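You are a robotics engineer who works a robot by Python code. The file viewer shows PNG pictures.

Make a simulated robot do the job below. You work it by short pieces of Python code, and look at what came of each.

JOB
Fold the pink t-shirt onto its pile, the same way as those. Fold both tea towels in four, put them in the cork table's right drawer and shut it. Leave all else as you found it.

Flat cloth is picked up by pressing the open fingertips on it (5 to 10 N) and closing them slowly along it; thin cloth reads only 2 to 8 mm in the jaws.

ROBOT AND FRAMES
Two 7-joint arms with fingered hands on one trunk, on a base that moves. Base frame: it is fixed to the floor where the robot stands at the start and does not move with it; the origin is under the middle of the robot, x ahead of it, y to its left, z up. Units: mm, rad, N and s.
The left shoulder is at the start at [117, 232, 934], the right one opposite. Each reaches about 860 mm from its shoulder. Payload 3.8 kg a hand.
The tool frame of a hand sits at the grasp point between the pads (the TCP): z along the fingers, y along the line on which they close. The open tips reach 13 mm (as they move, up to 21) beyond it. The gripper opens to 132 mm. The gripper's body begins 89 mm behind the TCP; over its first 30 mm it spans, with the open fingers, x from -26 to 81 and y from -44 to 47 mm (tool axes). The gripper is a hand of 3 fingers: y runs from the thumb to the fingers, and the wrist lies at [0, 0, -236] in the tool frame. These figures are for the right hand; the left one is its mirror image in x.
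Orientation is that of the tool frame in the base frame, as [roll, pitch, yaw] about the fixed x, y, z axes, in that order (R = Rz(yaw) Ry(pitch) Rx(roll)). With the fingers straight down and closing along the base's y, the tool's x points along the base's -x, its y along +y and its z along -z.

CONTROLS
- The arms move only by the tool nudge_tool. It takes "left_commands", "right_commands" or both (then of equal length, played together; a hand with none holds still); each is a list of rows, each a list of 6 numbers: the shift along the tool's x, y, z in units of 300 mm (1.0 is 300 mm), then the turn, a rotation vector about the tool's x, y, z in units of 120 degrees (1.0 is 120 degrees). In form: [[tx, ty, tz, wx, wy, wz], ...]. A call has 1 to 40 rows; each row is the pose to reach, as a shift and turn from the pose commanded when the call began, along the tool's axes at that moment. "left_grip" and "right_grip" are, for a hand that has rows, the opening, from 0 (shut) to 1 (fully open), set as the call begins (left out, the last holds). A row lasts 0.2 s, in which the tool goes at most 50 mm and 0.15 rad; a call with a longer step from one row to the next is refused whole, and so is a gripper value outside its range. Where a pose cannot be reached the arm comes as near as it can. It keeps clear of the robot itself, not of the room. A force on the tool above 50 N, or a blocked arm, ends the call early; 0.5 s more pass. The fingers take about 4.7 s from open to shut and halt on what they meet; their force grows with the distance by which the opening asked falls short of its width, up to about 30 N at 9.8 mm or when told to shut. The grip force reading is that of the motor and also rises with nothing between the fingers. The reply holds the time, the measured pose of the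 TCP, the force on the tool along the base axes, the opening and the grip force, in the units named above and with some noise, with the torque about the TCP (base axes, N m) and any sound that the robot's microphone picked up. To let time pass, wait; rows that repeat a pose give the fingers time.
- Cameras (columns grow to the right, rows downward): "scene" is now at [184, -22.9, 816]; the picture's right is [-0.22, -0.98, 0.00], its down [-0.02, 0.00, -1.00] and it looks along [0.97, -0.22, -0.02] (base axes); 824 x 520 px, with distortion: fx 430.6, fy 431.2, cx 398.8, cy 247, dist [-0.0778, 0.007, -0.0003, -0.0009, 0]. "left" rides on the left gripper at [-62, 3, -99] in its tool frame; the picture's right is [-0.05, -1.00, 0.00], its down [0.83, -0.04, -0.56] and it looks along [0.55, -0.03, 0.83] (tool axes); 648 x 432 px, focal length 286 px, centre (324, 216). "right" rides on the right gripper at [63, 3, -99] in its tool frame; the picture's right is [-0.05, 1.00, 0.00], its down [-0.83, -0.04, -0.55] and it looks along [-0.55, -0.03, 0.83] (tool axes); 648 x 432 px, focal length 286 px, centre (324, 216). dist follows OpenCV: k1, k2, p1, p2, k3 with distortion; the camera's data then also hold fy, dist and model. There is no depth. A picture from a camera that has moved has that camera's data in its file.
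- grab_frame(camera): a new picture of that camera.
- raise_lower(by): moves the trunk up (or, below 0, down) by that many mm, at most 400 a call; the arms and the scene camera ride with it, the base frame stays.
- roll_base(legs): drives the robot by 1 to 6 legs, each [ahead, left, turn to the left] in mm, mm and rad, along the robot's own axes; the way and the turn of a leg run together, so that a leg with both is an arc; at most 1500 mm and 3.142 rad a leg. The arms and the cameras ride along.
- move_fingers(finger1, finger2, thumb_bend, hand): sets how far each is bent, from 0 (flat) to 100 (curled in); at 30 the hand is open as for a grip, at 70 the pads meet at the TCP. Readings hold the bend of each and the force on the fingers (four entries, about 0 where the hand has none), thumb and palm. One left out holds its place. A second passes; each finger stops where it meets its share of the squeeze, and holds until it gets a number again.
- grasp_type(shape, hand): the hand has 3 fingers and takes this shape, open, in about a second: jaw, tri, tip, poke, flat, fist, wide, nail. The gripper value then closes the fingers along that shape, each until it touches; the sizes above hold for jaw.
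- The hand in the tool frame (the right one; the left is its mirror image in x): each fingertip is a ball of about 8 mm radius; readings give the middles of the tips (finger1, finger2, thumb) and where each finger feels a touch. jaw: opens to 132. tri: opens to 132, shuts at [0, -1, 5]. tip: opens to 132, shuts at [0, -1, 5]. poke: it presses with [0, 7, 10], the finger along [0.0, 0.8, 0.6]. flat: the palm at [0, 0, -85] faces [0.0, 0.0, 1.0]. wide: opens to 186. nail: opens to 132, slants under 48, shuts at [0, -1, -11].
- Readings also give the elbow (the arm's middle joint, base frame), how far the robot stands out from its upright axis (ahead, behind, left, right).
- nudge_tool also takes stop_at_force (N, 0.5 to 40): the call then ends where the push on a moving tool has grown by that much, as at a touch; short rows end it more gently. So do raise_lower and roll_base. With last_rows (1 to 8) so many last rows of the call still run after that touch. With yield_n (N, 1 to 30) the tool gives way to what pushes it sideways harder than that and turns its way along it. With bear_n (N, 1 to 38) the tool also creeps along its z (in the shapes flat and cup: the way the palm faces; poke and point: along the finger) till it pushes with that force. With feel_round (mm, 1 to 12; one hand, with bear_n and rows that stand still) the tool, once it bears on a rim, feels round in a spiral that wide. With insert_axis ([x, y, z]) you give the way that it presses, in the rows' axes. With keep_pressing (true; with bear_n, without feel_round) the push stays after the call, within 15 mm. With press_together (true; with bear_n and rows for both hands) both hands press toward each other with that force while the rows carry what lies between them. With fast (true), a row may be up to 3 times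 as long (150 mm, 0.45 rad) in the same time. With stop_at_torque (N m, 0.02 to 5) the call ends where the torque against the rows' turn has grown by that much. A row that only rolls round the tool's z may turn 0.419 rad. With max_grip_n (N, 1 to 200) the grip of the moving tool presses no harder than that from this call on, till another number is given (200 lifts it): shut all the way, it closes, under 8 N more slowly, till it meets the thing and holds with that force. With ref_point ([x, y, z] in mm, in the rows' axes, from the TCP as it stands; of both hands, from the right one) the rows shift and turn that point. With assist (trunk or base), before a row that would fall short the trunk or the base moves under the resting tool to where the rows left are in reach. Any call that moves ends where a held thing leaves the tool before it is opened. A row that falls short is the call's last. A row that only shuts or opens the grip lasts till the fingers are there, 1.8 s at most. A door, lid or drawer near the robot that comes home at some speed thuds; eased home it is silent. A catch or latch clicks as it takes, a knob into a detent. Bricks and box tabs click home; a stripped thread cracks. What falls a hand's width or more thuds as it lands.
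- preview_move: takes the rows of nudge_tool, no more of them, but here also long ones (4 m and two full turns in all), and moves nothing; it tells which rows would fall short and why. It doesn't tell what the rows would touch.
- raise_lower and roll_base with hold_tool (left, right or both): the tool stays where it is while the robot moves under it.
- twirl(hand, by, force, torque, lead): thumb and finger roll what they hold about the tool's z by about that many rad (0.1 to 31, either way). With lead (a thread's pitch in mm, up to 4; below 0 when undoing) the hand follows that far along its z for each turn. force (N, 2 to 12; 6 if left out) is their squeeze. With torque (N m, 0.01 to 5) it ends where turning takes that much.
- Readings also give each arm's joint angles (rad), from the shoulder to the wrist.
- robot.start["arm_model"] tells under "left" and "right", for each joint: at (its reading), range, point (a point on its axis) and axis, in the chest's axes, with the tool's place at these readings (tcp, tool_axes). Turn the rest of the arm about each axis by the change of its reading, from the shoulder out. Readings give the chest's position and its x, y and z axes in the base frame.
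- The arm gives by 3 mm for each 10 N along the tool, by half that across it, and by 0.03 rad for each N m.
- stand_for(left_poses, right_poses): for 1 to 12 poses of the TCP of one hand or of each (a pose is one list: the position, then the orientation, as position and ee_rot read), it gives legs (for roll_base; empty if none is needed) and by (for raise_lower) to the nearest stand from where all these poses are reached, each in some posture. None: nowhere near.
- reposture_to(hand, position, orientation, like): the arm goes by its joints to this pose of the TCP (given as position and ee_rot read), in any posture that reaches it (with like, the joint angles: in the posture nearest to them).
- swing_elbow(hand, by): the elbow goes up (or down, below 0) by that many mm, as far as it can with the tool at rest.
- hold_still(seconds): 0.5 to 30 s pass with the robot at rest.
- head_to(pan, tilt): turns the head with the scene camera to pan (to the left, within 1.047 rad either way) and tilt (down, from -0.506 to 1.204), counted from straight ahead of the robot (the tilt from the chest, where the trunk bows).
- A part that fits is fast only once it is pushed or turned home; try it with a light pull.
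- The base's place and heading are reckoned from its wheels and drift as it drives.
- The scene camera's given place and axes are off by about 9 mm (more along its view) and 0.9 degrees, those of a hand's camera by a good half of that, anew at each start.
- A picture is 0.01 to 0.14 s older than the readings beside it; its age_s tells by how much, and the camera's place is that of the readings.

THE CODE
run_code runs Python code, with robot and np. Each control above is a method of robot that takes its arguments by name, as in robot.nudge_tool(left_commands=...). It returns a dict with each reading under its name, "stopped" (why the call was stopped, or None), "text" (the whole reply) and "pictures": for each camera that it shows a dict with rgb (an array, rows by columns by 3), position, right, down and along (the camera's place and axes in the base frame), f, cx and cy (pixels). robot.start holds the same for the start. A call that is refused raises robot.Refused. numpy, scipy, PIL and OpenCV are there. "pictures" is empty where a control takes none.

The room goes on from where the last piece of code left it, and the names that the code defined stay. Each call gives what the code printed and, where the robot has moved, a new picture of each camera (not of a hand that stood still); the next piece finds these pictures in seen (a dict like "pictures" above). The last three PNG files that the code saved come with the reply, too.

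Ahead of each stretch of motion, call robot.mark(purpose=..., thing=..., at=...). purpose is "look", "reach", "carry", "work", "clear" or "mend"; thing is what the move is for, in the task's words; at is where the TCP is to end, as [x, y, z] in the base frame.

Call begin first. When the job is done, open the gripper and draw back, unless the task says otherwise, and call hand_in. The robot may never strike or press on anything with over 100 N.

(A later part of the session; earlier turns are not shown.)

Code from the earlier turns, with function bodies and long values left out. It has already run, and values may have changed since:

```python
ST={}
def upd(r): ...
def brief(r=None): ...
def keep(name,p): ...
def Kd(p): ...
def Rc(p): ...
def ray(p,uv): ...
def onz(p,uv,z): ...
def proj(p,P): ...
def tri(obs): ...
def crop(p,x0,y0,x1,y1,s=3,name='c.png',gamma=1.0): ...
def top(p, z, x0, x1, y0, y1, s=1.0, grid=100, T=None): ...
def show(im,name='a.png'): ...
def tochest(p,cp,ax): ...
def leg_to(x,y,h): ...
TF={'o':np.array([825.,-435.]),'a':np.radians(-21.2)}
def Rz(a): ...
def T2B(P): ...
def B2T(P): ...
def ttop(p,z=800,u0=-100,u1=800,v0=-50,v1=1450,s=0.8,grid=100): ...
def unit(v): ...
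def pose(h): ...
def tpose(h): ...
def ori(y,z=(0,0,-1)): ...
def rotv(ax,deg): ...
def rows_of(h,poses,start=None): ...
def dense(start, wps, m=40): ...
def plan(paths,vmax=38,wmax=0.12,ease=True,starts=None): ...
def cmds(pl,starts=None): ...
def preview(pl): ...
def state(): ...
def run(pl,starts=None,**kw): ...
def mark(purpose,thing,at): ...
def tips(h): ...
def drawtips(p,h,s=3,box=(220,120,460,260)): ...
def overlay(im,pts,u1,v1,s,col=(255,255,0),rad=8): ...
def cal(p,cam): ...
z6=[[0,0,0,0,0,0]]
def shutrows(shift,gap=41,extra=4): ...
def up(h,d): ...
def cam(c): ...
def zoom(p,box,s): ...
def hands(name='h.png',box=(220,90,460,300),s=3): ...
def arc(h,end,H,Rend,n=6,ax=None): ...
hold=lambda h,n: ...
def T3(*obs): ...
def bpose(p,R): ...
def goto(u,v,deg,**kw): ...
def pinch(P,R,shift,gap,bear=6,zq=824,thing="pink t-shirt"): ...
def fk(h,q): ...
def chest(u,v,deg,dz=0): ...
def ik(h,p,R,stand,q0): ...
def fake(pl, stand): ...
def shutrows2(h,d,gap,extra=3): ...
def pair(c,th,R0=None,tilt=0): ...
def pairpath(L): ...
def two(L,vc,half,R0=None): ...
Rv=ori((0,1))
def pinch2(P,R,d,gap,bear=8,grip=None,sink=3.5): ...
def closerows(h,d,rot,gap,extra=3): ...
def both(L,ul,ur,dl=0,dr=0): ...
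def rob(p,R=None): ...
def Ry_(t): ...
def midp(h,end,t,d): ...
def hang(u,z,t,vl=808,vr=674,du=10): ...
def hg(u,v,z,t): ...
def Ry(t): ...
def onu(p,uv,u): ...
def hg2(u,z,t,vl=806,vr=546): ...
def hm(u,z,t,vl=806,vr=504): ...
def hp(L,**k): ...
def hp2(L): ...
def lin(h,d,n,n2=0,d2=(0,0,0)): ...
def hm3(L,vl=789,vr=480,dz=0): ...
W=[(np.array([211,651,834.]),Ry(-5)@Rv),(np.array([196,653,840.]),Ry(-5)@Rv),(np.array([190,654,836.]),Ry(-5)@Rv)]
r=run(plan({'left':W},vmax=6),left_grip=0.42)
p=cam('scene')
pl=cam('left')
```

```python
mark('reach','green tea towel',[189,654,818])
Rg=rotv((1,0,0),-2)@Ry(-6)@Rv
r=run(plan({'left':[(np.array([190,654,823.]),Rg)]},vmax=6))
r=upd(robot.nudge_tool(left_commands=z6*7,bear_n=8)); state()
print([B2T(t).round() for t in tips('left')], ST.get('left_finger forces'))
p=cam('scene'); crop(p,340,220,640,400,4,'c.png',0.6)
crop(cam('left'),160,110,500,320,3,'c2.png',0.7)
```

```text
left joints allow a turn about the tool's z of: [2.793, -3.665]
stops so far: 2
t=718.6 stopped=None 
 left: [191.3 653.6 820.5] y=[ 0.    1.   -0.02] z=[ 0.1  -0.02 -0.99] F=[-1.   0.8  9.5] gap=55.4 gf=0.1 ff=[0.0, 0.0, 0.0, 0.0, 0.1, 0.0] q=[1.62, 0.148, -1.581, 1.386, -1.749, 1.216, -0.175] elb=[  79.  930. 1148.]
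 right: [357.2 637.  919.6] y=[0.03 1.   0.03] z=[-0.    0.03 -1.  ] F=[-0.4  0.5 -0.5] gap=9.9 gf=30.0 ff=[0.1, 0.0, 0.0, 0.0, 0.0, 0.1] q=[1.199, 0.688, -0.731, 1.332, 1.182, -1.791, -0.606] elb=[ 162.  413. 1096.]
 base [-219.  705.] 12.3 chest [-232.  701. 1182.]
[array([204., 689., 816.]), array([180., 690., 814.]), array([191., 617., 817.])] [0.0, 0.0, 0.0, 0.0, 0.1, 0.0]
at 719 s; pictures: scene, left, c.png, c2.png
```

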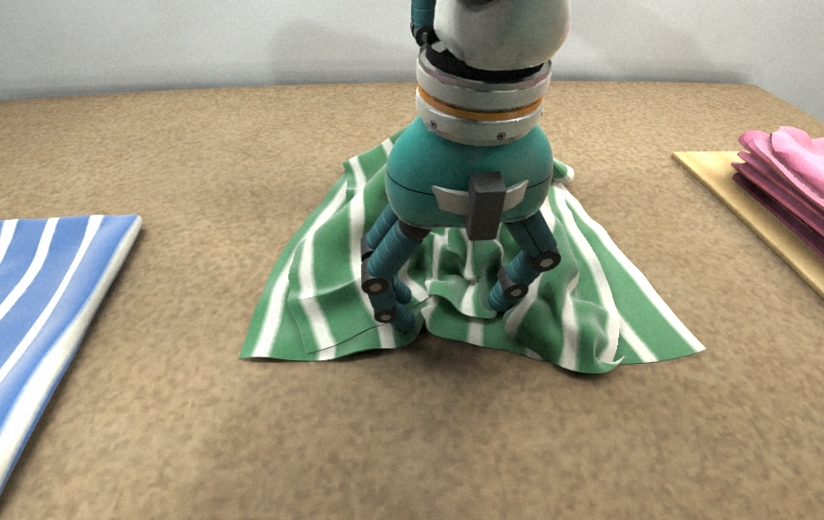

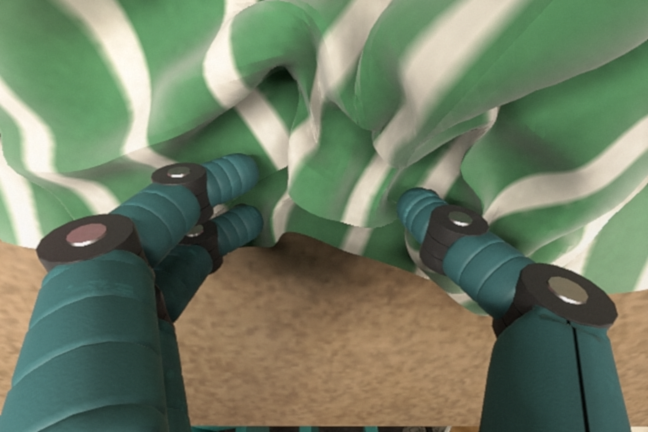

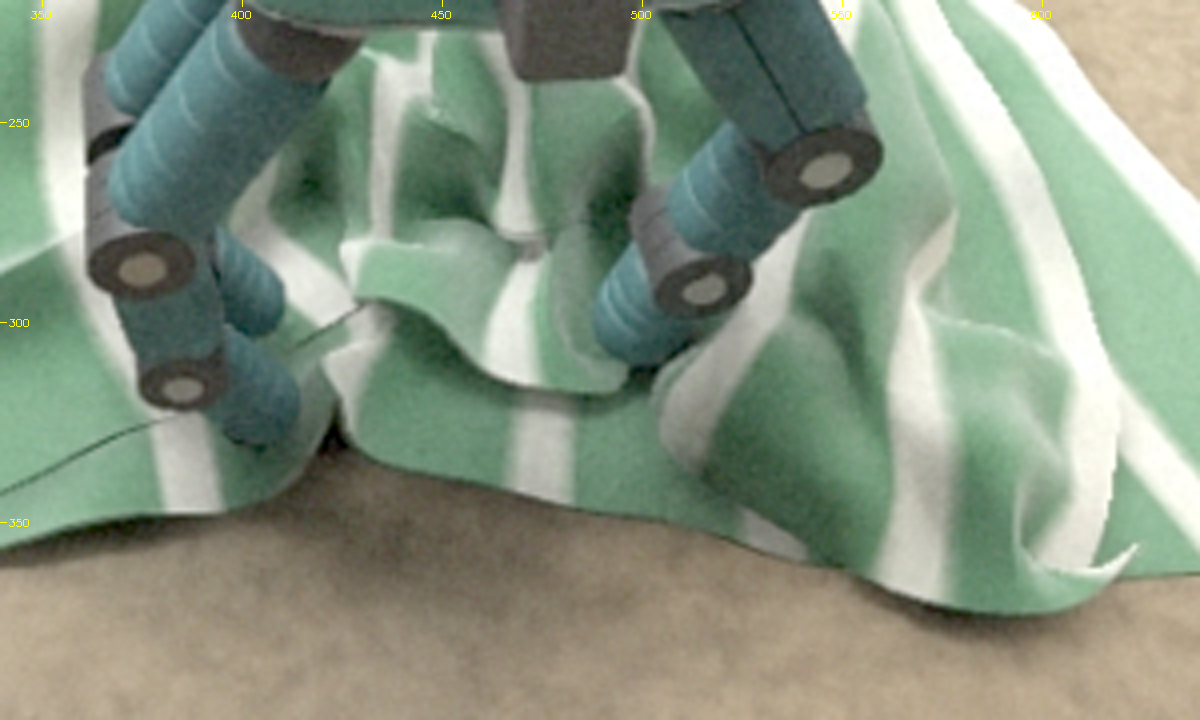

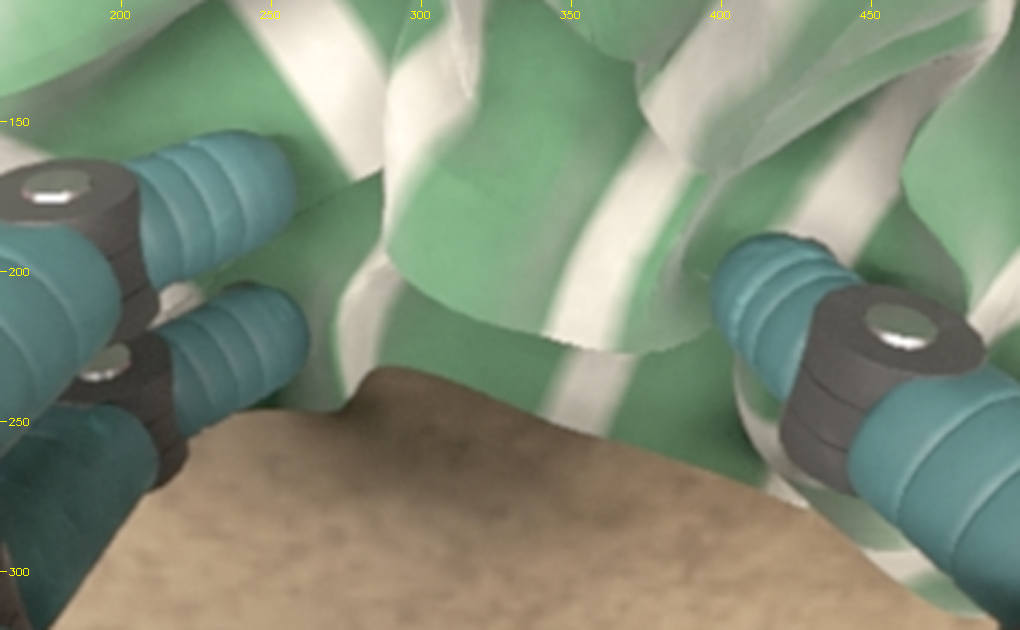

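```python
mark('work','green tea towel',[191,636,820])
r=upd(robot.nudge_tool(left_commands=closerows('left',(2,-20,-4),(-2,0,0),55,extra=5),left_grip=0,bear_n=9)); state()
p=cam('scene'); crop(p,340,220,640,400,4,'c.png',0.6)
crop(cam('left'),160,110,500,320,3,'c2.png',0.7)
```

```text
t=722.1 stopped=None 
 left: [193.2 634.1 819.9] y=[ 0.    1.   -0.07] z=[ 0.11 -0.07 -0.99] F=[-0.6  2.3  5.6] gap=6.9 gf=30.5 ff=[0.0, 0.1, 0.0, 0.0, 0.1, 0.0] q=[1.613, 0.117, -1.566, 1.347, -1.751, 1.189, -0.185] elb=[  78.  921. 1143.]
 right: [357.6 637.  920.1] y=[0.03 1.   0.03] z=[-0.    0.03 -1.  ] F=[-0.5  0.1 -0.7] gap=9.9 gf=30.0 ff=[0.0, 0.1, 0.0, 0.0, 0.0, 0.0] q=[1.199, 0.689, -0.73, 1.332, 1.182, -1.792, -0.604] elb=[ 163.  413. 1096.]
 base [-219.  705.] 12.3 chest [-232.  701. 1182.]
at 722 s; pictures: scene, left, c.png, c2.png
```

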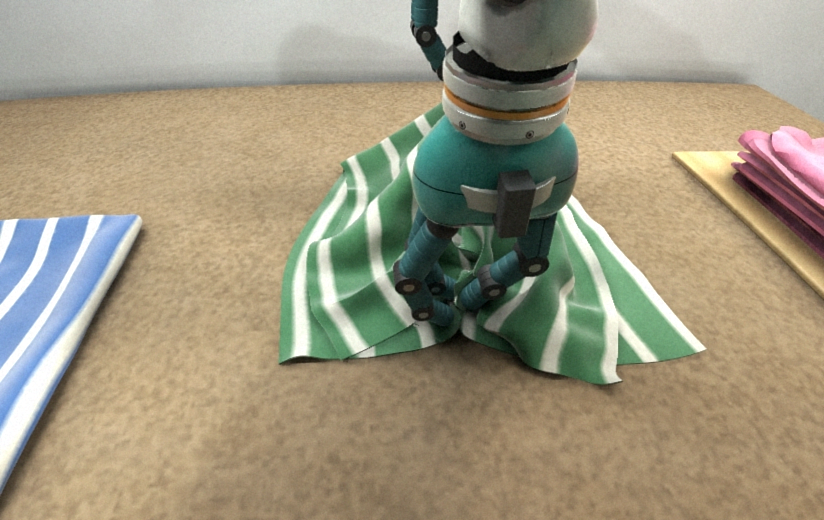

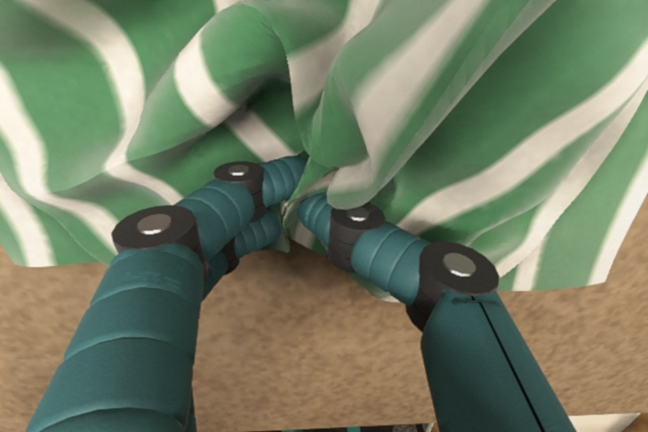

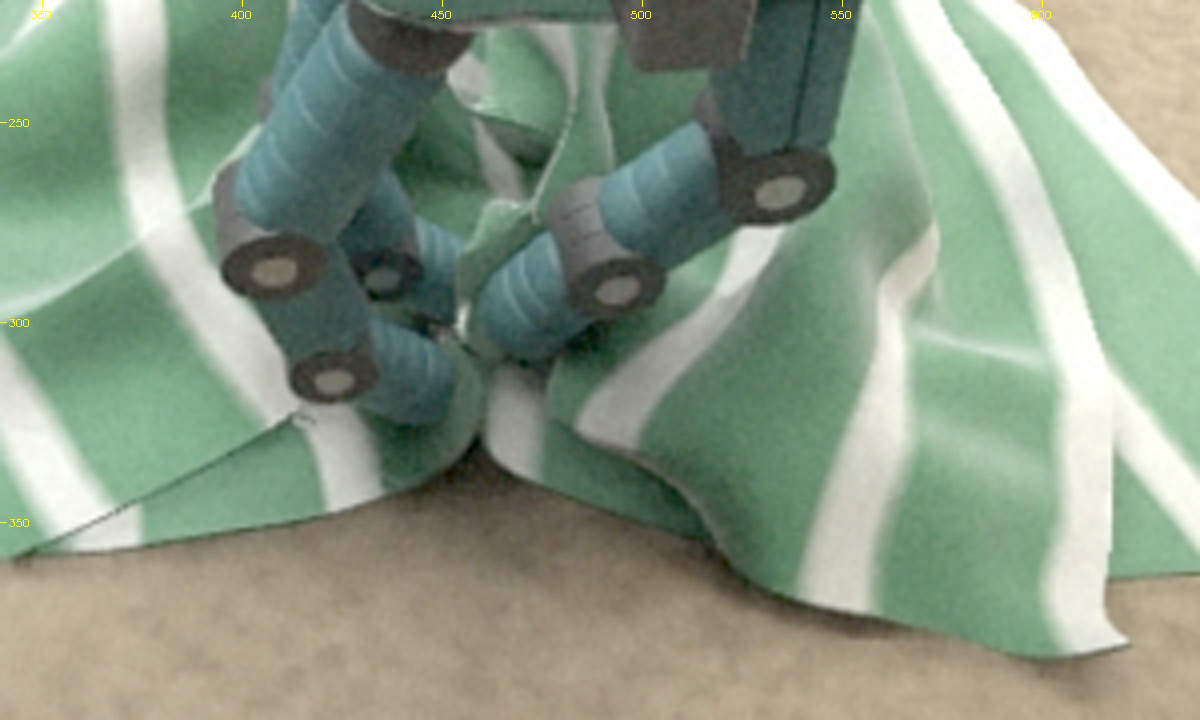

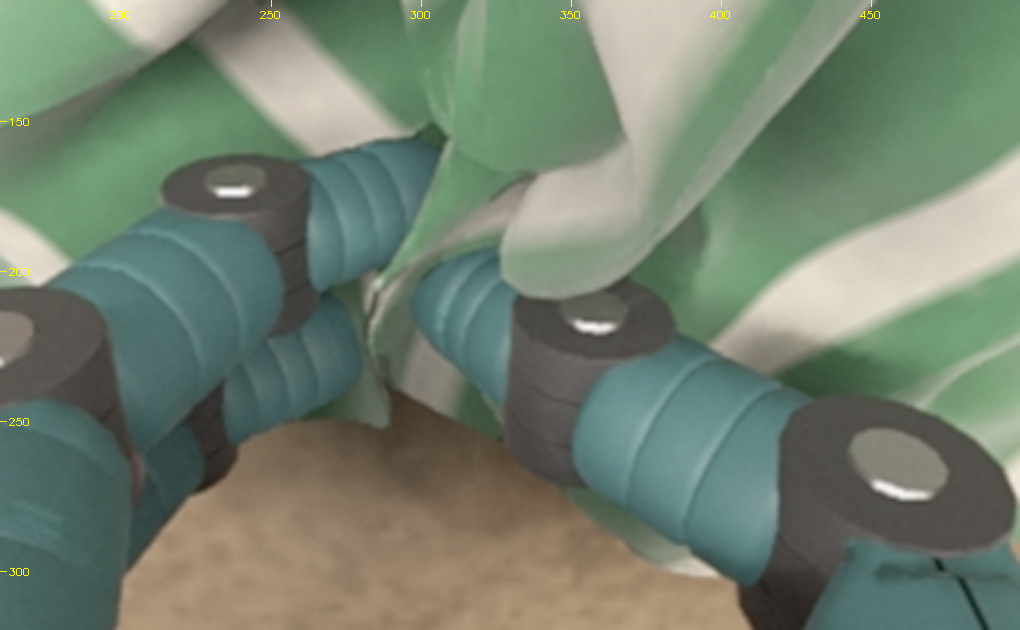

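```python
mark('work','green tea towel',[143,640,920])
W=[(np.array([180,636,850.]),rotv((1,0,0),-2)@Ry(-5)@Rv),(np.array([152,640,890.]),Ry(-3)@Rv),(np.array([143,640,920.]),Ry(-2)@Rv)]
r=run(plan({'left':W},vmax=10)); state()
```

```text
left joints allow a turn about the tool's z of: [2.793, -2.967]
stops so far: 2
t=725.7 stopped=None 
 left: [142.9 640.3 917.5] y=[ 0.  1. -0.] z=[ 0.04 -0.   -1.  ] F=[ 0.6  0.1 -0.5] gap=5.3 gf=29.9 ff=[0.0, 0.0, 0.0, 0.0, 0.1, 0.2] q=[1.766, 0.202, -1.442, 1.567, -1.578, 1.391, -0.07] elb=[  84.  931. 1204.]
 right: [357.5 637.  919.6] y=[0.03 1.   0.03] z=[-0.    0.03 -1.  ] F=[-1.4  0.3 -0.6] gap=9.9 gf=30.1 ff=[0.0, 0.0, 0.1, 0.0, 0.0, 0.0] q=[1.199, 0.689, -0.73, 1.332, 1.182, -1.792, -0.604] elb=[ 163.  413. 1096.]
 base [-219.  705.] 12.3 chest [-231.  701. 1182.]
at 726 s; pictures: scene, left
```

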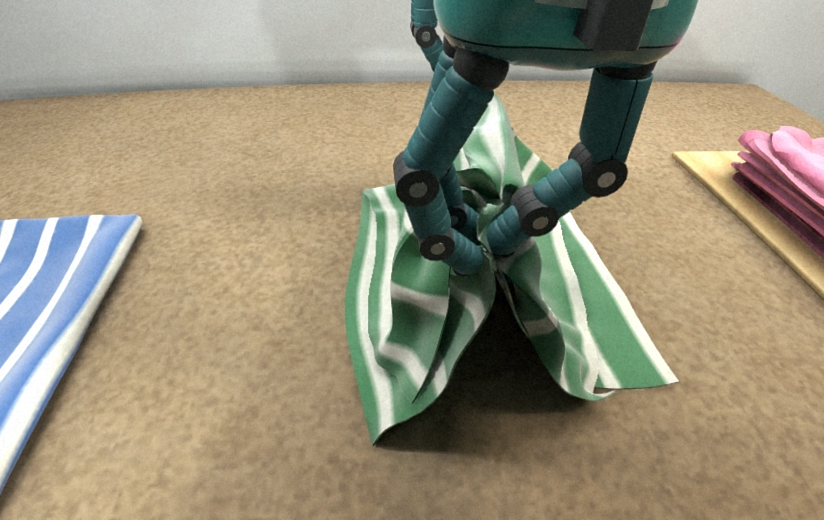

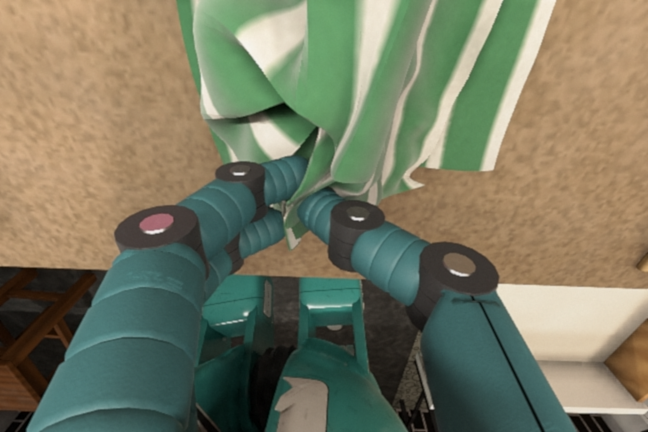

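```python
mark('work','green tea towel',[147,640,1005])
pl=plan({'left':[up('left',(4,0,15)),up('left',(4,0,88))],'right':[up('right',(0,0,14)),up('right',(0,0,86))]},vmax=14)
r=preview(pl)
if 'every row' in r['text']:
    r=run(pl); state()
```

```text
every row is in reach
left fingertips at the last pose, as now bent (base frame): [[1210.0, 118.0, 1000.0], [1191.0, 136.0, 1002.0], [1194.0, 112.0, 1005.0]]
right fingertips at the last pose, as now bent (base frame): [[1374.0, 26.0, 1004.0], [1397.0, 18.0, 1003.0], [1380.0, 9.0, 1003.0]]
left joints allow a turn about the tool's z of: [2.793, -3.142]
right joints allow a turn about the tool's z of: [3.491, -2.443]
stops so far: 2
t=728.4 stopped=None 
 left: [ 146.9  640.  1005.4] y=[ 0.  1. -0.] z=[ 0.04 -0.   -1.  ] F=[-0.1  0.3 -0.2] gap=5.3 gf=29.8 ff=[0.0, 0.1, 0.1, 0.0, 0.1, 0.0] q=[1.892, 0.255, -1.318, 1.557, -1.443, 1.511, -0.101] elb=[  80.  934. 1253.]
 right: [ 357.6  636.9 1005.8] y=[0.03 1.   0.03] z=[-0.    0.03 -1.  ] F=[-0.6  0.8 -0.6] gap=9.9 gf=30.2 ff=[0.0, 0.0, 0.0, 0.1, 0.0, 0.1] q=[1.449, 0.826, -0.941, 1.339, 1.468, -1.773, -0.539] elb=[ 175.  403. 1180.]
 base [-219.  705.] 12.3 chest [-231.  701. 1182.]
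at 729 s; pictures: scene, right, left
```

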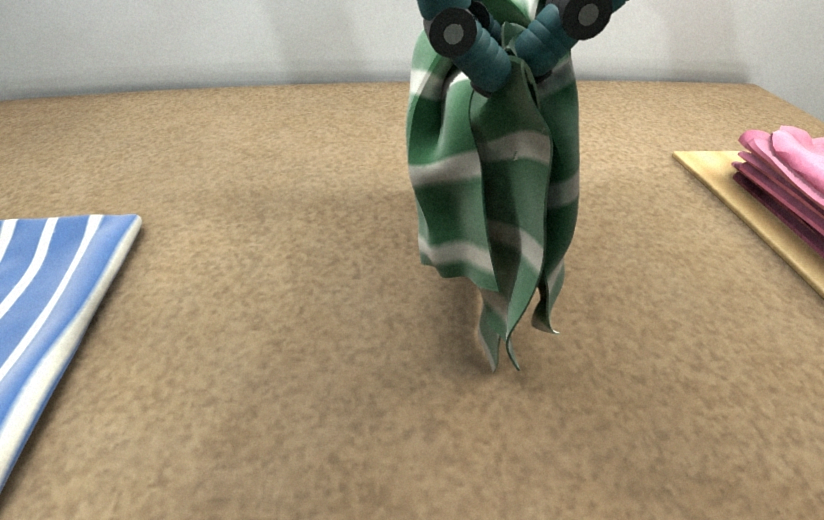

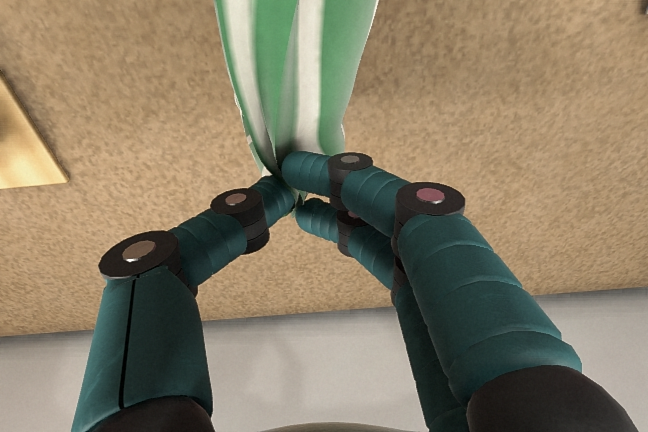

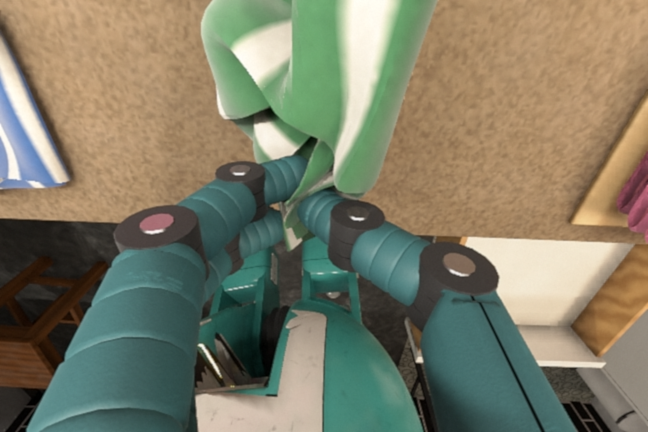

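```python
print({k:v for k,v in ST.items() if 'stand' in k or 'head' in k})
mark('carry','green tea towel',[-280,564,1005])
r=goto(-625,690,0); state()
r=upd(robot.head_to(pan=-1.0,tilt=0.55))
```

```text
{'robot x, y, heading': [875.5, 301.7, -0.156], 'stands out': [600.0, 280.0, 310.0, 450.0], 'head pan, tilt': [-0.302, 0.702]}
leg [-4.0574e+02  2.8360e+01 -2.1000e-01]
t=732.0 stopped=None 
 left: [-290.3  543.1 1004.8] y=[ 0.23  0.97 -0.  ] z=[ 0.03 -0.01 -1.  ] F=[-0.   0.3 -0.4] gap=5.1 gf=29.9 ff=[0.1, 0.0, 0.1, 0.1, 0.0, 0.1] q=[1.89, 0.255, -1.318, 1.555, -1.445, 1.51, -0.101] elb=[-290.  844. 1252.]
 right: [ -86.1  492.9 1005.3] y=[0.25 0.97 0.03] z=[ 0.01  0.03 -1.  ] F=[-0.4  0.4 -0.6] gap=9.9 gf=29.8 ff=[0.0, 0.0, 0.1, 0.0, 0.0, 0.1] q=[1.447, 0.827, -0.941, 1.344, 1.464, -1.77, -0.536] elb=[-317.  305. 1180.]
 base [-628.  687.] -0.6 chest [-645.  687. 1182.]
at 734 s; pictures: scene, right, left
```

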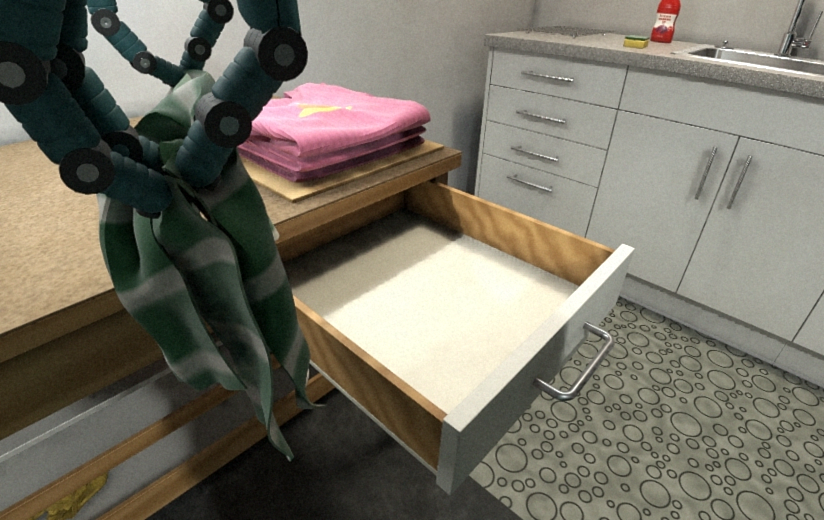

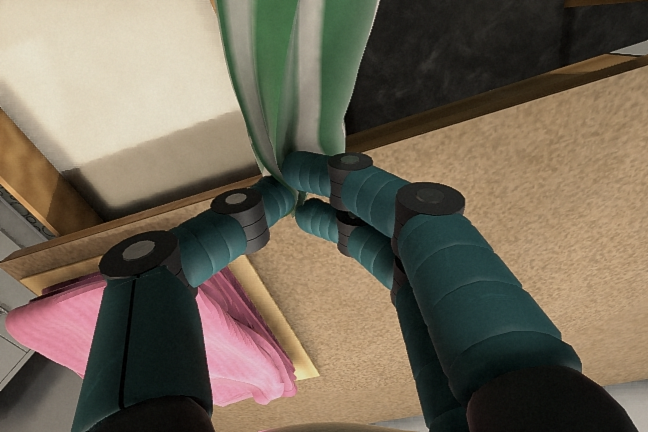

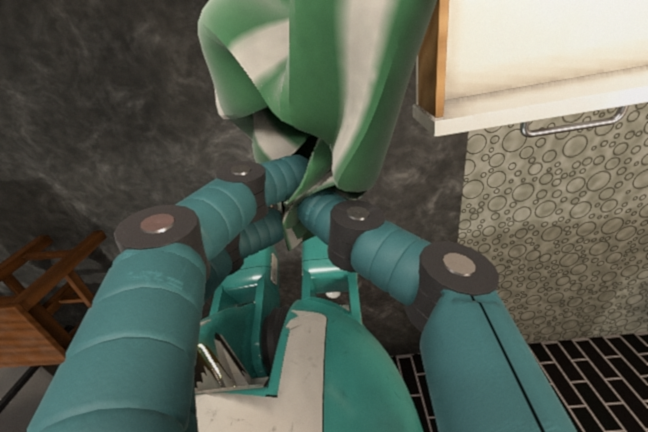

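```python
p=cam('scene'); pl=cam('left'); pr=cam('right')
for n,uv,z in [('plinth',(700,325),0),('plinth2',(810,378),0),('counter',(700,72),900),('frontL_top_outer',(459,432),762),('frontL_top_inner',(443,420),762),('frontR_top_outer',(635,249),762),('frontR_inner',(622,245),762),('tablecorner',(462,153),802),('wallR far',(430,183),752),('floor corner',(404,210),680),('handle',(563,397),715),('handle2',(610,340),715)]:
    print(n,B2T(onz(p,uv,z)).round())
print('L',B2T(onz(pl,(433,122),762)).round(), T3((p,(459,432)),(pl,(434,137))), T3((p,(443,420)),(pl,(433,122))))
```

```text
plinth [ -472. -1008.     0.]
plinth2 [-835. -974.    0.]
counter [-250. -667.  900.]
frontL_top_outer [-345.  431.  762.]
frontL_top_inner [-329.  431.  762.]
frontR_top_outer [-354.   52.  762.]
frontR_inner [-337.   54.  762.]
tablecorner [-30.   5. 802.]
wallR far [ -2.  56. 752.]
floor corner [ 57.  61. 680.]
handle [-380.  302.  715.]
handle2 [-384.  190.  715.]
L [-337.  422.  762.] (array([-349.2,  429.2,  769.7]), [6.3, 6.3]) (array([-332.5,  429. ,  767.8]), [5.2, 5.2])
at 734 s; pictures: none, as the robot has not moved
```

```python
mark('carry','green tea towel',[-282,100,1005])
r=goto(-625,241,0); state()
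r=upd(robot.head_to(pan=0.0,tilt=0.85))
```

```text
leg [ 5.0900e+00 -4.4635e+02  1.0000e-02]
t=738.8 stopped=None 
 left: [-289.1   92.7 1005. ] y=[ 0.22  0.98 -0.  ] z=[ 0.03 -0.01 -1.  ] F=[-0.3  0.1 -0.3] gap=5.1 gf=29.8 ff=[0.0, 0.0, 0.0, 0.0, 0.0, 0.0] q=[1.89, 0.253, -1.318, 1.555, -1.445, 1.51, -0.101] elb=[-291.  394. 1252.]
 right: [ -84.4   44.4 1005.4] y=[0.25 0.97 0.03] z=[ 0.01  0.02 -1.  ] F=[-0.7  0.7 -0.7] gap=9.9 gf=30.3 ff=[0.0, 0.0, 0.0, 0.0, 0.0, 0.0] q=[1.447, 0.827, -0.941, 1.344, 1.464, -1.77, -0.536] elb=[-314. -145. 1180.]
 base [-631.  233.] -0.1 chest [-645.  234. 1182.]
at 740 s; pictures: scene, right, left
```

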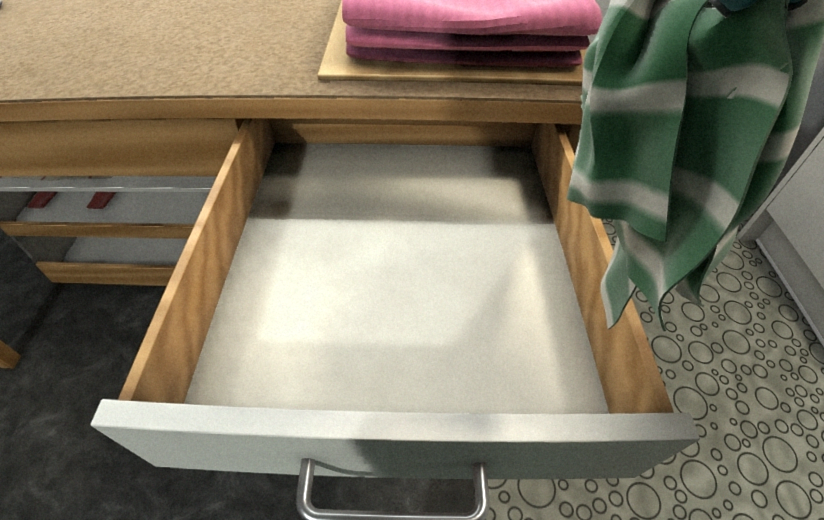

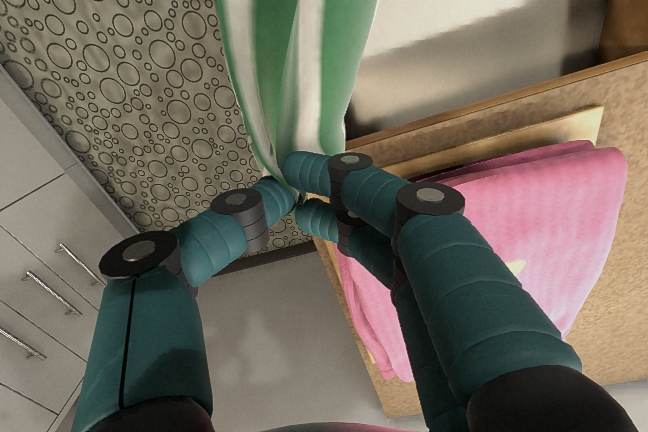

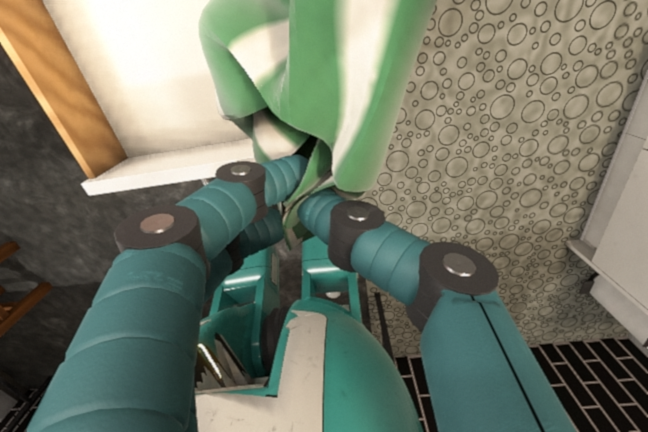

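```python
p=cam('scene'); pl=cam('left'); pr=cam('right')
for n,uv,z in [('FL inner',(101,400),766),('FL outer',(92,424),766),('FR inner',(690,413),766),('FR outer',(699,438),766),('wallL near',(131,400),752),('wallL far',(250,121),752),('wallR near',(674,412),752),('wallR far',(556,125),752),('floorL near',(185,402),680),('floorL far',(274,143),680),('floorR far',(531,146),680),('floorR near',(608,412),680),('edgeL',(100,97),802),('edgeR',(570,100),802),('edge bottom',(400,119),770)]:
    print(n,B2T(onz(p,uv,z)).round())
print(T3((p,(101,400)),(pl,(81,183))), T3((p,(319,77)),(pr,(604,106))))
print(np.linalg.norm(tpose('left')[0]-tpose('right')[0]))
L0,RL0=tpose('left'); R0_,RR0=tpose('right')
c0=(L0+R0_)/2; th0=np.degrees(np.arctan2(*(L0-R0_)[[1,0]])); print(c0,th0)
def rigid(base,c,th,tilt=0):
    (L0,RL0),(R0_,RR0)=base
    c0=(L0+R0_)/2; th0=np.degrees(np.arctan2(*(L0-R0_)[[1,0]]))
    Q=Rz(np.radians((th-th0+180)%360-180)); ax=np.array([np.cos(np.radians(th)),np.sin(np.radians(th)),0])
    Q=rotv(ax,tilt)@Q
    return (np.array(c,float)+Q@(L0-c0),Q@RL0),(np.array(c,float)+Q@(R0_-c0),Q@RR0)
def rpath(base,L):
    W=[rigid(base,*x) for x in L]; return {'left':[w[0] for w in W],'right':[w[1] for w in W]}
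BG=(tpose('left'),tpose('right'))
path=rpath(BG,[((-200,130,1000),145),((-225,190,985),117),((-250,232,950),93),((-265,238,900),90),((-262,238,860),90),((-200,238,770),90),((-105,238,700),90)])
print(path['left'][-1][1].round(2),path['right'][-1][1].round(2))
r=preview(plan(path,vmax=30))
```

```text
FL inner [-333.  424.  766.]
FL outer [-349.  424.  766.]
FR inner [-343.   49.  766.]
FR outer [-359.   50.  766.]
wallL near [-327.  413.  752.]
wallL far [  7. 407. 752.]
wallR near [-337.   50.  752.]
wallR far [ -2.  49. 752.]
floorL near [-300.  412.  680.]
floorL far [ 65. 405. 680.]
floorR far [ 58.  50. 680.]
floorR near [-309.   60.  680.]
edgeL [-18. 556. 802.]
edgeR [-33.  55. 802.]
edge bottom [-20. 231. 770.]
(array([-333.9,  423.3,  765.6]), [1.0, 1.0]) (array([ 16.5, 321.6, 802.4]), [2.2, 2.2])
210.36285318468182
[-186.76765572   68.65664774 1005.3       ] 166.71672671154744
[[-0.01  1.   -0.  ]
 [ 1.    0.01 -0.04]
 [-0.04 -0.   -1.  ]] [[ 0.02  1.    0.03]
 [ 1.   -0.02 -0.  ]
 [-0.    0.03 -1.  ]]
every row is in reach
left fingertips at the last pose, as now bent (base frame): [[861.0, -94.0, 694.0], [879.0, -75.0, 696.0], [855.0, -78.0, 699.0]]
right fingertips at the last pose, as now bent (base frame): [[771.0, -259.0, 699.0], [764.0, -282.0, 698.0], [754.0, -265.0, 697.0]]
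at 740 s; pictures: scene
```

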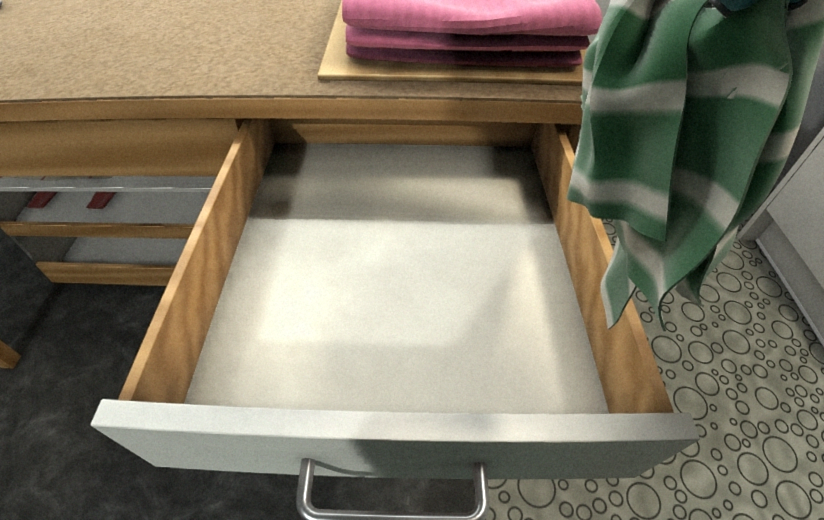

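```python
path=rpath(BG,[((-185,130,1003),143),((-170,190,990),113),((-150,224,965),88.5)])
pl=plan(path,vmax=26,wmax=0.09)
r=preview(pl)
if 'every row' in r['text']:
    mark('carry','green tea towel',path['left'][-1][0])
    r=run(pl); state()
```

```text
every row is in reach
left fingertips at the last pose, as now bent (base frame): [[816.0, -92.0, 959.0], [834.0, -73.0, 962.0], [810.0, -76.0, 964.0]]
right fingertips at the last pose, as now bent (base frame): [[722.0, -255.0, 964.0], [714.0, -278.0, 963.0], [705.0, -261.0, 963.0]]
left joints allow a turn about the tool's z of: [0.873, -5.061]
right joints allow a turn about the tool's z of: [1.92, -4.189]
stops so far: 2
t=744.7 stopped=None 
 left: [-147.1  329.2  964.6] y=[ 1.   -0.02 -0.  ] z=[-0.01 -0.04 -1.  ] F=[-0.7 -0.5 -0.3] gap=4.6 gf=29.9 ff=[0.0, 0.1, 0.0, 0.0, 0.1, 0.0] q=[1.585, 0.812, -1.281, 1.599, -1.51, 1.51, -2.04] elb=[-303.  593. 1209.]
 right: [-152.9  119.   964.9] y=[ 1.   -0.05  0.02] z=[ 0.02  0.   -1.  ] F=[ 0.3  1.2 -0.5] gap=9.2 gf=30.4 ff=[0.0, 0.0, 0.1, 0.0, 0.0, 0.1] q=[1.384, 0.764, -0.988, 1.656, 1.422, -1.74, 1.171] elb=[-311. -133. 1152.]
 base [-631.  233.] -0.1 chest [-645.  234. 1182.]
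at 745 s; pictures: scene, right, left
```

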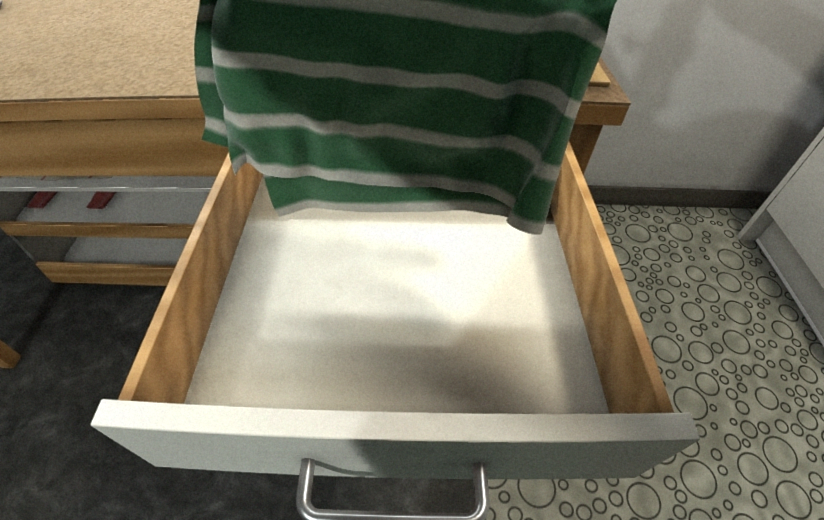

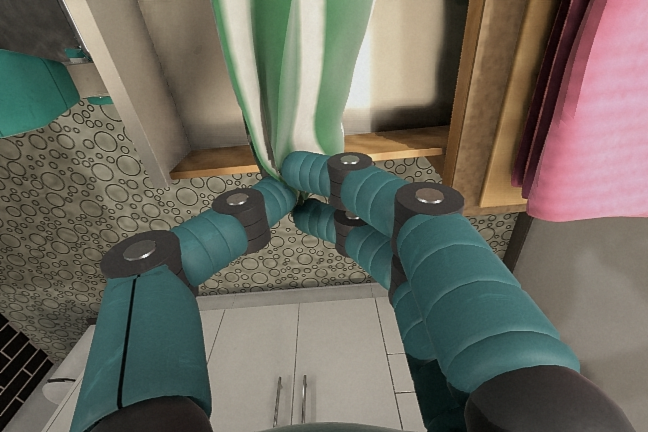

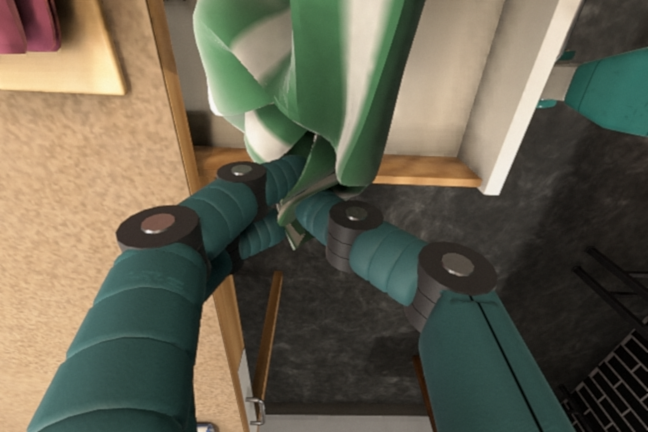

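```python
p=cam('scene')
for n,uv in dict(botmid=(400,213),botL=(280,215),botR=(540,233),near_bot=(400,186),nearL=(236,170),leftedge=(197,70),leftedge2=(203,138),rightedge=(610,20),rightedge2=(560,170)).items():
    print(n,[onu(p,uv,u).round().tolist() for u in (-175,-150,-125)])
pl=cam('left'); pr=cam('right')
print(B2T(onz(pl,(500,194),766)).round(),B2T(onz(pl,(484,193),766)).round(),B2T(onz(pl,(195,200),802)).round(),B2T(onz(pl,(420,178),752)).round())
print(B2T(onz(pr,(168,187),766)).round(),B2T(onz(pr,(455,100),802)).round(),B2T(onz(pr,(220,167),752)).round())
```

```text
botmid [[-175.0, 232.0, 777.0], [-150.0, 232.0, 753.0], [-125.0, 231.0, 728.0]]
botL [[-175.0, 333.0, 775.0], [-150.0, 343.0, 751.0], [-125.0, 352.0, 726.0]]
botR [[-175.0, 107.0, 752.0], [-150.0, 95.0, 726.0], [-125.0, 83.0, 699.0]]
near_bot [[-175.0, 232.0, 806.0], [-150.0, 232.0, 785.0], [-125.0, 231.0, 764.0]]
nearL [[-175.0, 357.0, 823.0], [-150.0, 369.0, 803.0], [-125.0, 381.0, 784.0]]
leftedge [[-175.0, 361.0, 904.0], [-150.0, 373.0, 892.0], [-125.0, 385.0, 880.0]]
leftedge2 [[-175.0, 373.0, 853.0], [-150.0, 387.0, 836.0], [-125.0, 400.0, 819.0]]
rightedge [[-175.0, 109.0, 935.0], [-150.0, 97.0, 926.0], [-125.0, 85.0, 917.0]]
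rightedge2 [[-175.0, 109.0, 823.0], [-150.0, 97.0, 803.0], [-125.0, 85.0, 783.0]]
[-357.  418.  766.] [-337.  417.  766.] [-14. 418. 802.] [-263.  407.  752.]
[-339.   36.  766.] [-33. 110. 802.] [-277.   49.  752.]
at 745 s; pictures: none, as the robot has not moved
```

```python
BG2=(tpose('left'),tpose('right'))
path=rpath(BG2,[((-250,218,940),88.5),((-300,217,905),88.5),((-303,217,892),88.5)])
path2=rpath(BG2,[((-292,217,880),88.5),((-255,216,853),88.5),((-215,215,820),88.5)])
path3=rpath(BG2,[((-175,214,782),88.5),((-138,213,742),88.5),((-112,212,708),88.5)])
allp={h:path[h]+path2[h]+path3[h] for h in path}
r=preview(plan(allp,vmax=20))
if 'every row' in r['text']:
    mark('carry','green tea towel',path3['left'][-1][0])
    pa=plan(path,vmax=20); pb=plan(path2,vmax=11,starts={h:pa[h][-1] for h in pa})
    r=run({h:pa[h]+pb[h] for h in pa}); state()
```

```text
every row is in reach
left fingertips at the last pose, as now bent (base frame): [[846.0, -116.0, 703.0], [865.0, -98.0, 705.0], [842.0, -101.0, 707.0]]
right fingertips at the last pose, as now bent (base frame): [[754.0, -281.0, 707.0], [746.0, -304.0, 706.0], [738.0, -287.0, 706.0]]
left joints allow a turn about the tool's z of: [1.047, -5.236]
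right joints allow a turn about the tool's z of: [1.92, -4.363]
stops so far: 2
t=751.0 stopped=None 
 left: [-212.2  320.1  819.7] y=[ 1.   -0.01 -0.01] z=[-0.01 -0.04 -1.  ] F=[-0.8 -0.4 -0.1] gap=4.6 gf=30.0 ff=[0.0, 0.0, 0.0, 0.1, 0.0, 0.0] q=[1.363, 0.759, -1.433, 1.766, -1.772, 1.293, -1.847] elb=[-312.  600. 1134.]
 right: [-217.4  109.6  819.9] y=[ 1.   -0.05  0.02] z=[ 0.02  0.   -1.  ] F=[ 0.1  1.  -0.6] gap=9.2 gf=30.3 ff=[0.0, 0.0, 0.0, 0.1, 0.1, 0.0] q=[1.112, 0.78, -1.134, 1.845, 1.178, -1.534, 1.281] elb=[-347. -161. 1075.]
 base [-631.  233.] -0.1 chest [-646.  234. 1182.]
at 751 s; pictures: scene, right, left
```

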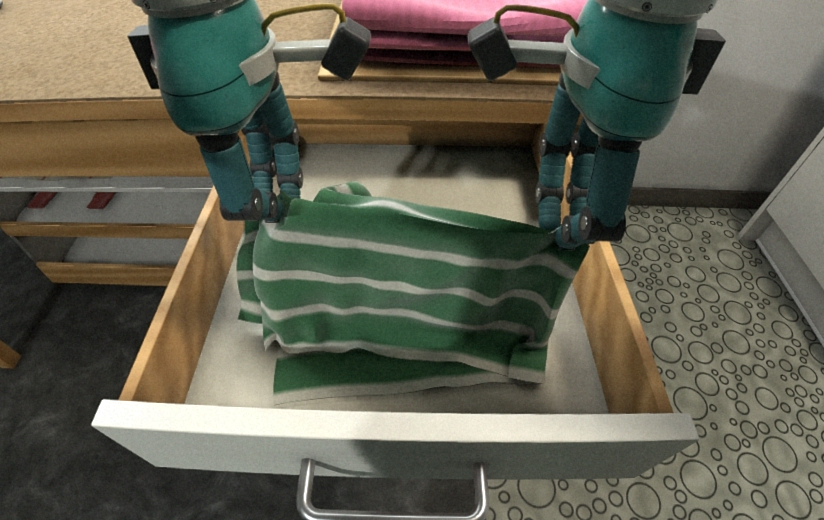

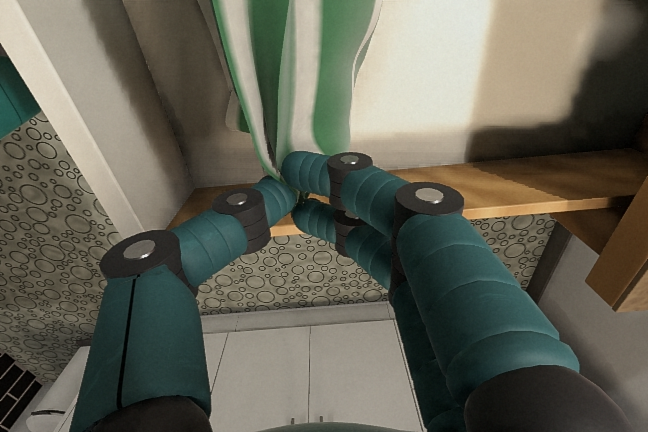

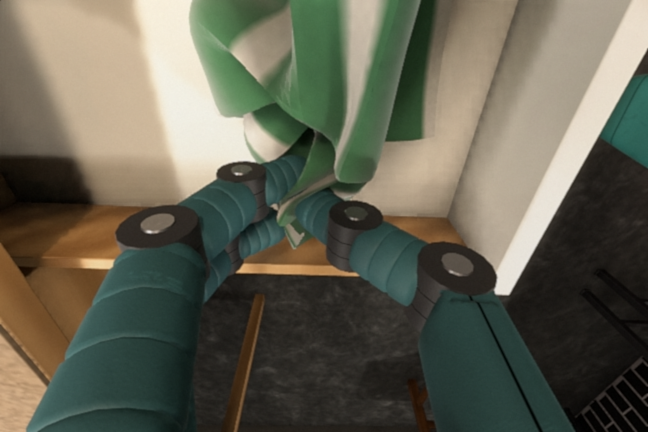

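```python
path3=rpath(BG2,[((-175,215,790),88.5),((-132,215,750),88.5),((-108,215,716),88.5)])
r=run(plan(path3,vmax=11)); state()
p=cam('scene'); show(ttop(p,690,-360,40,30,440,1.8,50),'t.png')
```

```text
left joints allow a turn about the tool's z of: [0.698, -5.411]
right joints allow a turn about the tool's z of: [2.967, -3.84]
stops so far: 2
t=754.8 stopped=None 
 left: [-105.   320.   716.3] y=[ 1.   -0.01 -0.  ] z=[-0.   -0.04 -1.  ] F=[-0.8 -0.7  0.4] gap=4.6 gf=30.0 ff=[0.0, 0.0, 0.0, 0.0, 0.0, 0.1] q=[1.283, 0.449, -1.443, 1.009, -1.723, 1.15, -2.314] elb=[-305.  516. 1072.]
 right: [-110.3  108.7  716.9] y=[ 1.   -0.05  0.02] z=[ 0.02  0.   -1.  ] F=[-0.3  1.3  0.1] gap=9.2 gf=29.6 ff=[0.0, 0.0, 0.0, 0.1, 0.0, 0.1] q=[1.134, 0.51, -1.199, 1.127, 1.159, -1.29, 0.88] elb=[-328.  -82. 1042.]
 base [-631.  233.] -0.1 chest [-645.  234. 1182.]
at 755 s; pictures: scene, right, left, t.png
```

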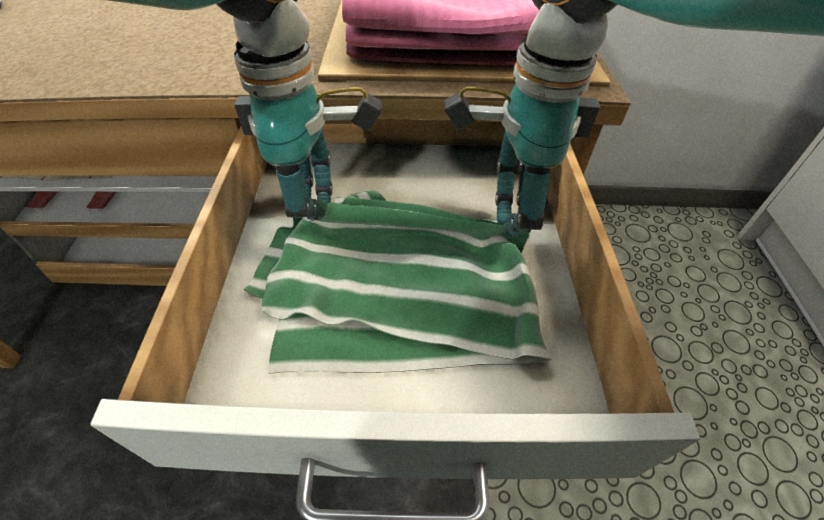

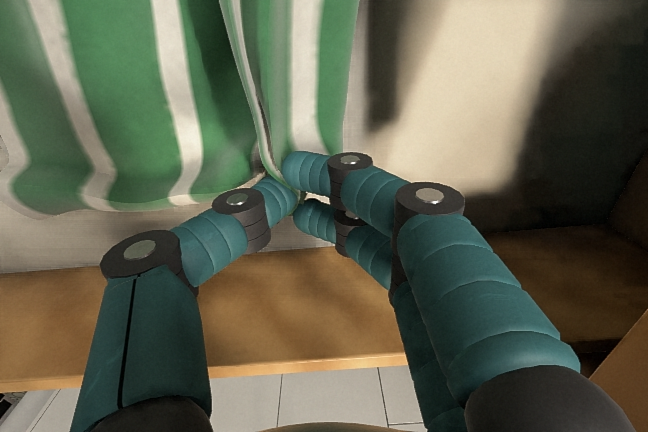

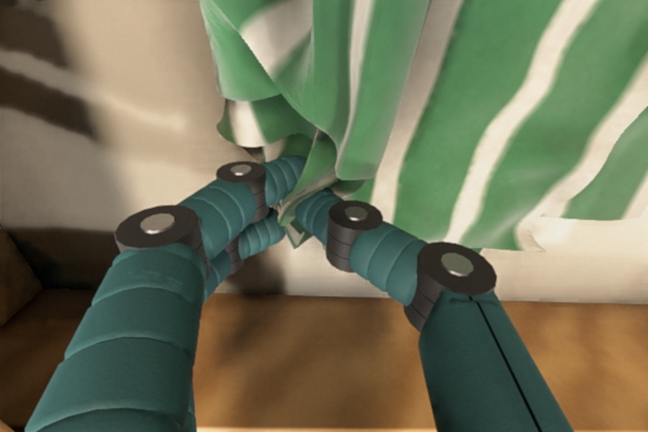

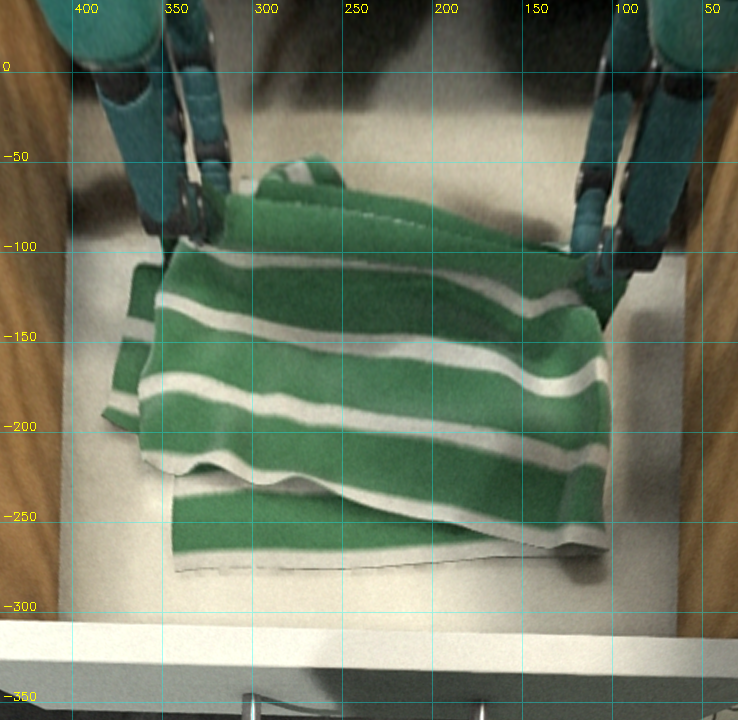

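```python
p=cam('scene'); pl=cam('left'); pr=cam('right')
Lp=np.array([-289.1,92.7,1005.]); Rp=np.array([-84.4,44.4,1005.4]); d=unit(Rp-Lp); n=np.array([-d[1],d[0],0])
o=B2T(p['position'])
def onplane(uv,off):
    v=Rz(-TF['a'])@ray(p,uv)[0]; t=((Lp+off*n-o)@n)/(v@n); X=o+t*v; return [round(float((X-Lp)@d)),round(float(1005-X[2]))]
for k,uv in dict(outerL_fold=(570,198),outerL_hem=(663,240),c610=(610,327),c662=(662,328),c700=(700,303),c738=(738,230)).items():
    print(k,[(off,onplane(uv,off)) for off in (30,15,0,-15,-30)])
print('C2',T3((p,(270,372)),(pl,(625,219))),'C1',T3((p,(263,314)),(pl,(545,251))))
crop(p,220,170,580,390,3,'c.png',0.8); crop(pl,330,60,648,290,3,'c2.png',0.9); crop(pr,0,0,400,260,2.5,'c3.png',0.7)
```

```text
outerL_fold [(30, [96, 199]), (15, [151, 244]), (0, [206, 290]), (-15, [261, 335]), (-30, [316, 380])]
outerL_hem [(30, [-47, 94]), (15, [-22, 118]), (0, [4, 141]), (-15, [30, 165]), (-30, [56, 189])]
c610 [(30, [-52, 150]), (15, [-27, 185]), (0, [-2, 221]), (-15, [23, 256]), (-30, [48, 292])]
c662 [(30, [-79, 106]), (15, [-60, 132]), (0, [-40, 159]), (-15, [-21, 185]), (-30, [-2, 211])]
c700 [(30, [-85, 82]), (15, [-66, 104]), (0, [-48, 125]), (-15, [-30, 147]), (-30, [-12, 168])]
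c738 [(30, [-77, 58]), (15, [-57, 75]), (0, [-37, 91]), (-15, [-17, 108]), (-30, [2, 125])]
C2 (array([-273.4,  342.2,  682.4]), [1.6, 1.6]) C1 (array([-223.9,  355.1,  696.7]), [1.3, 1.3])
at 755 s; pictures: c.png, c2.png, c3.png
```

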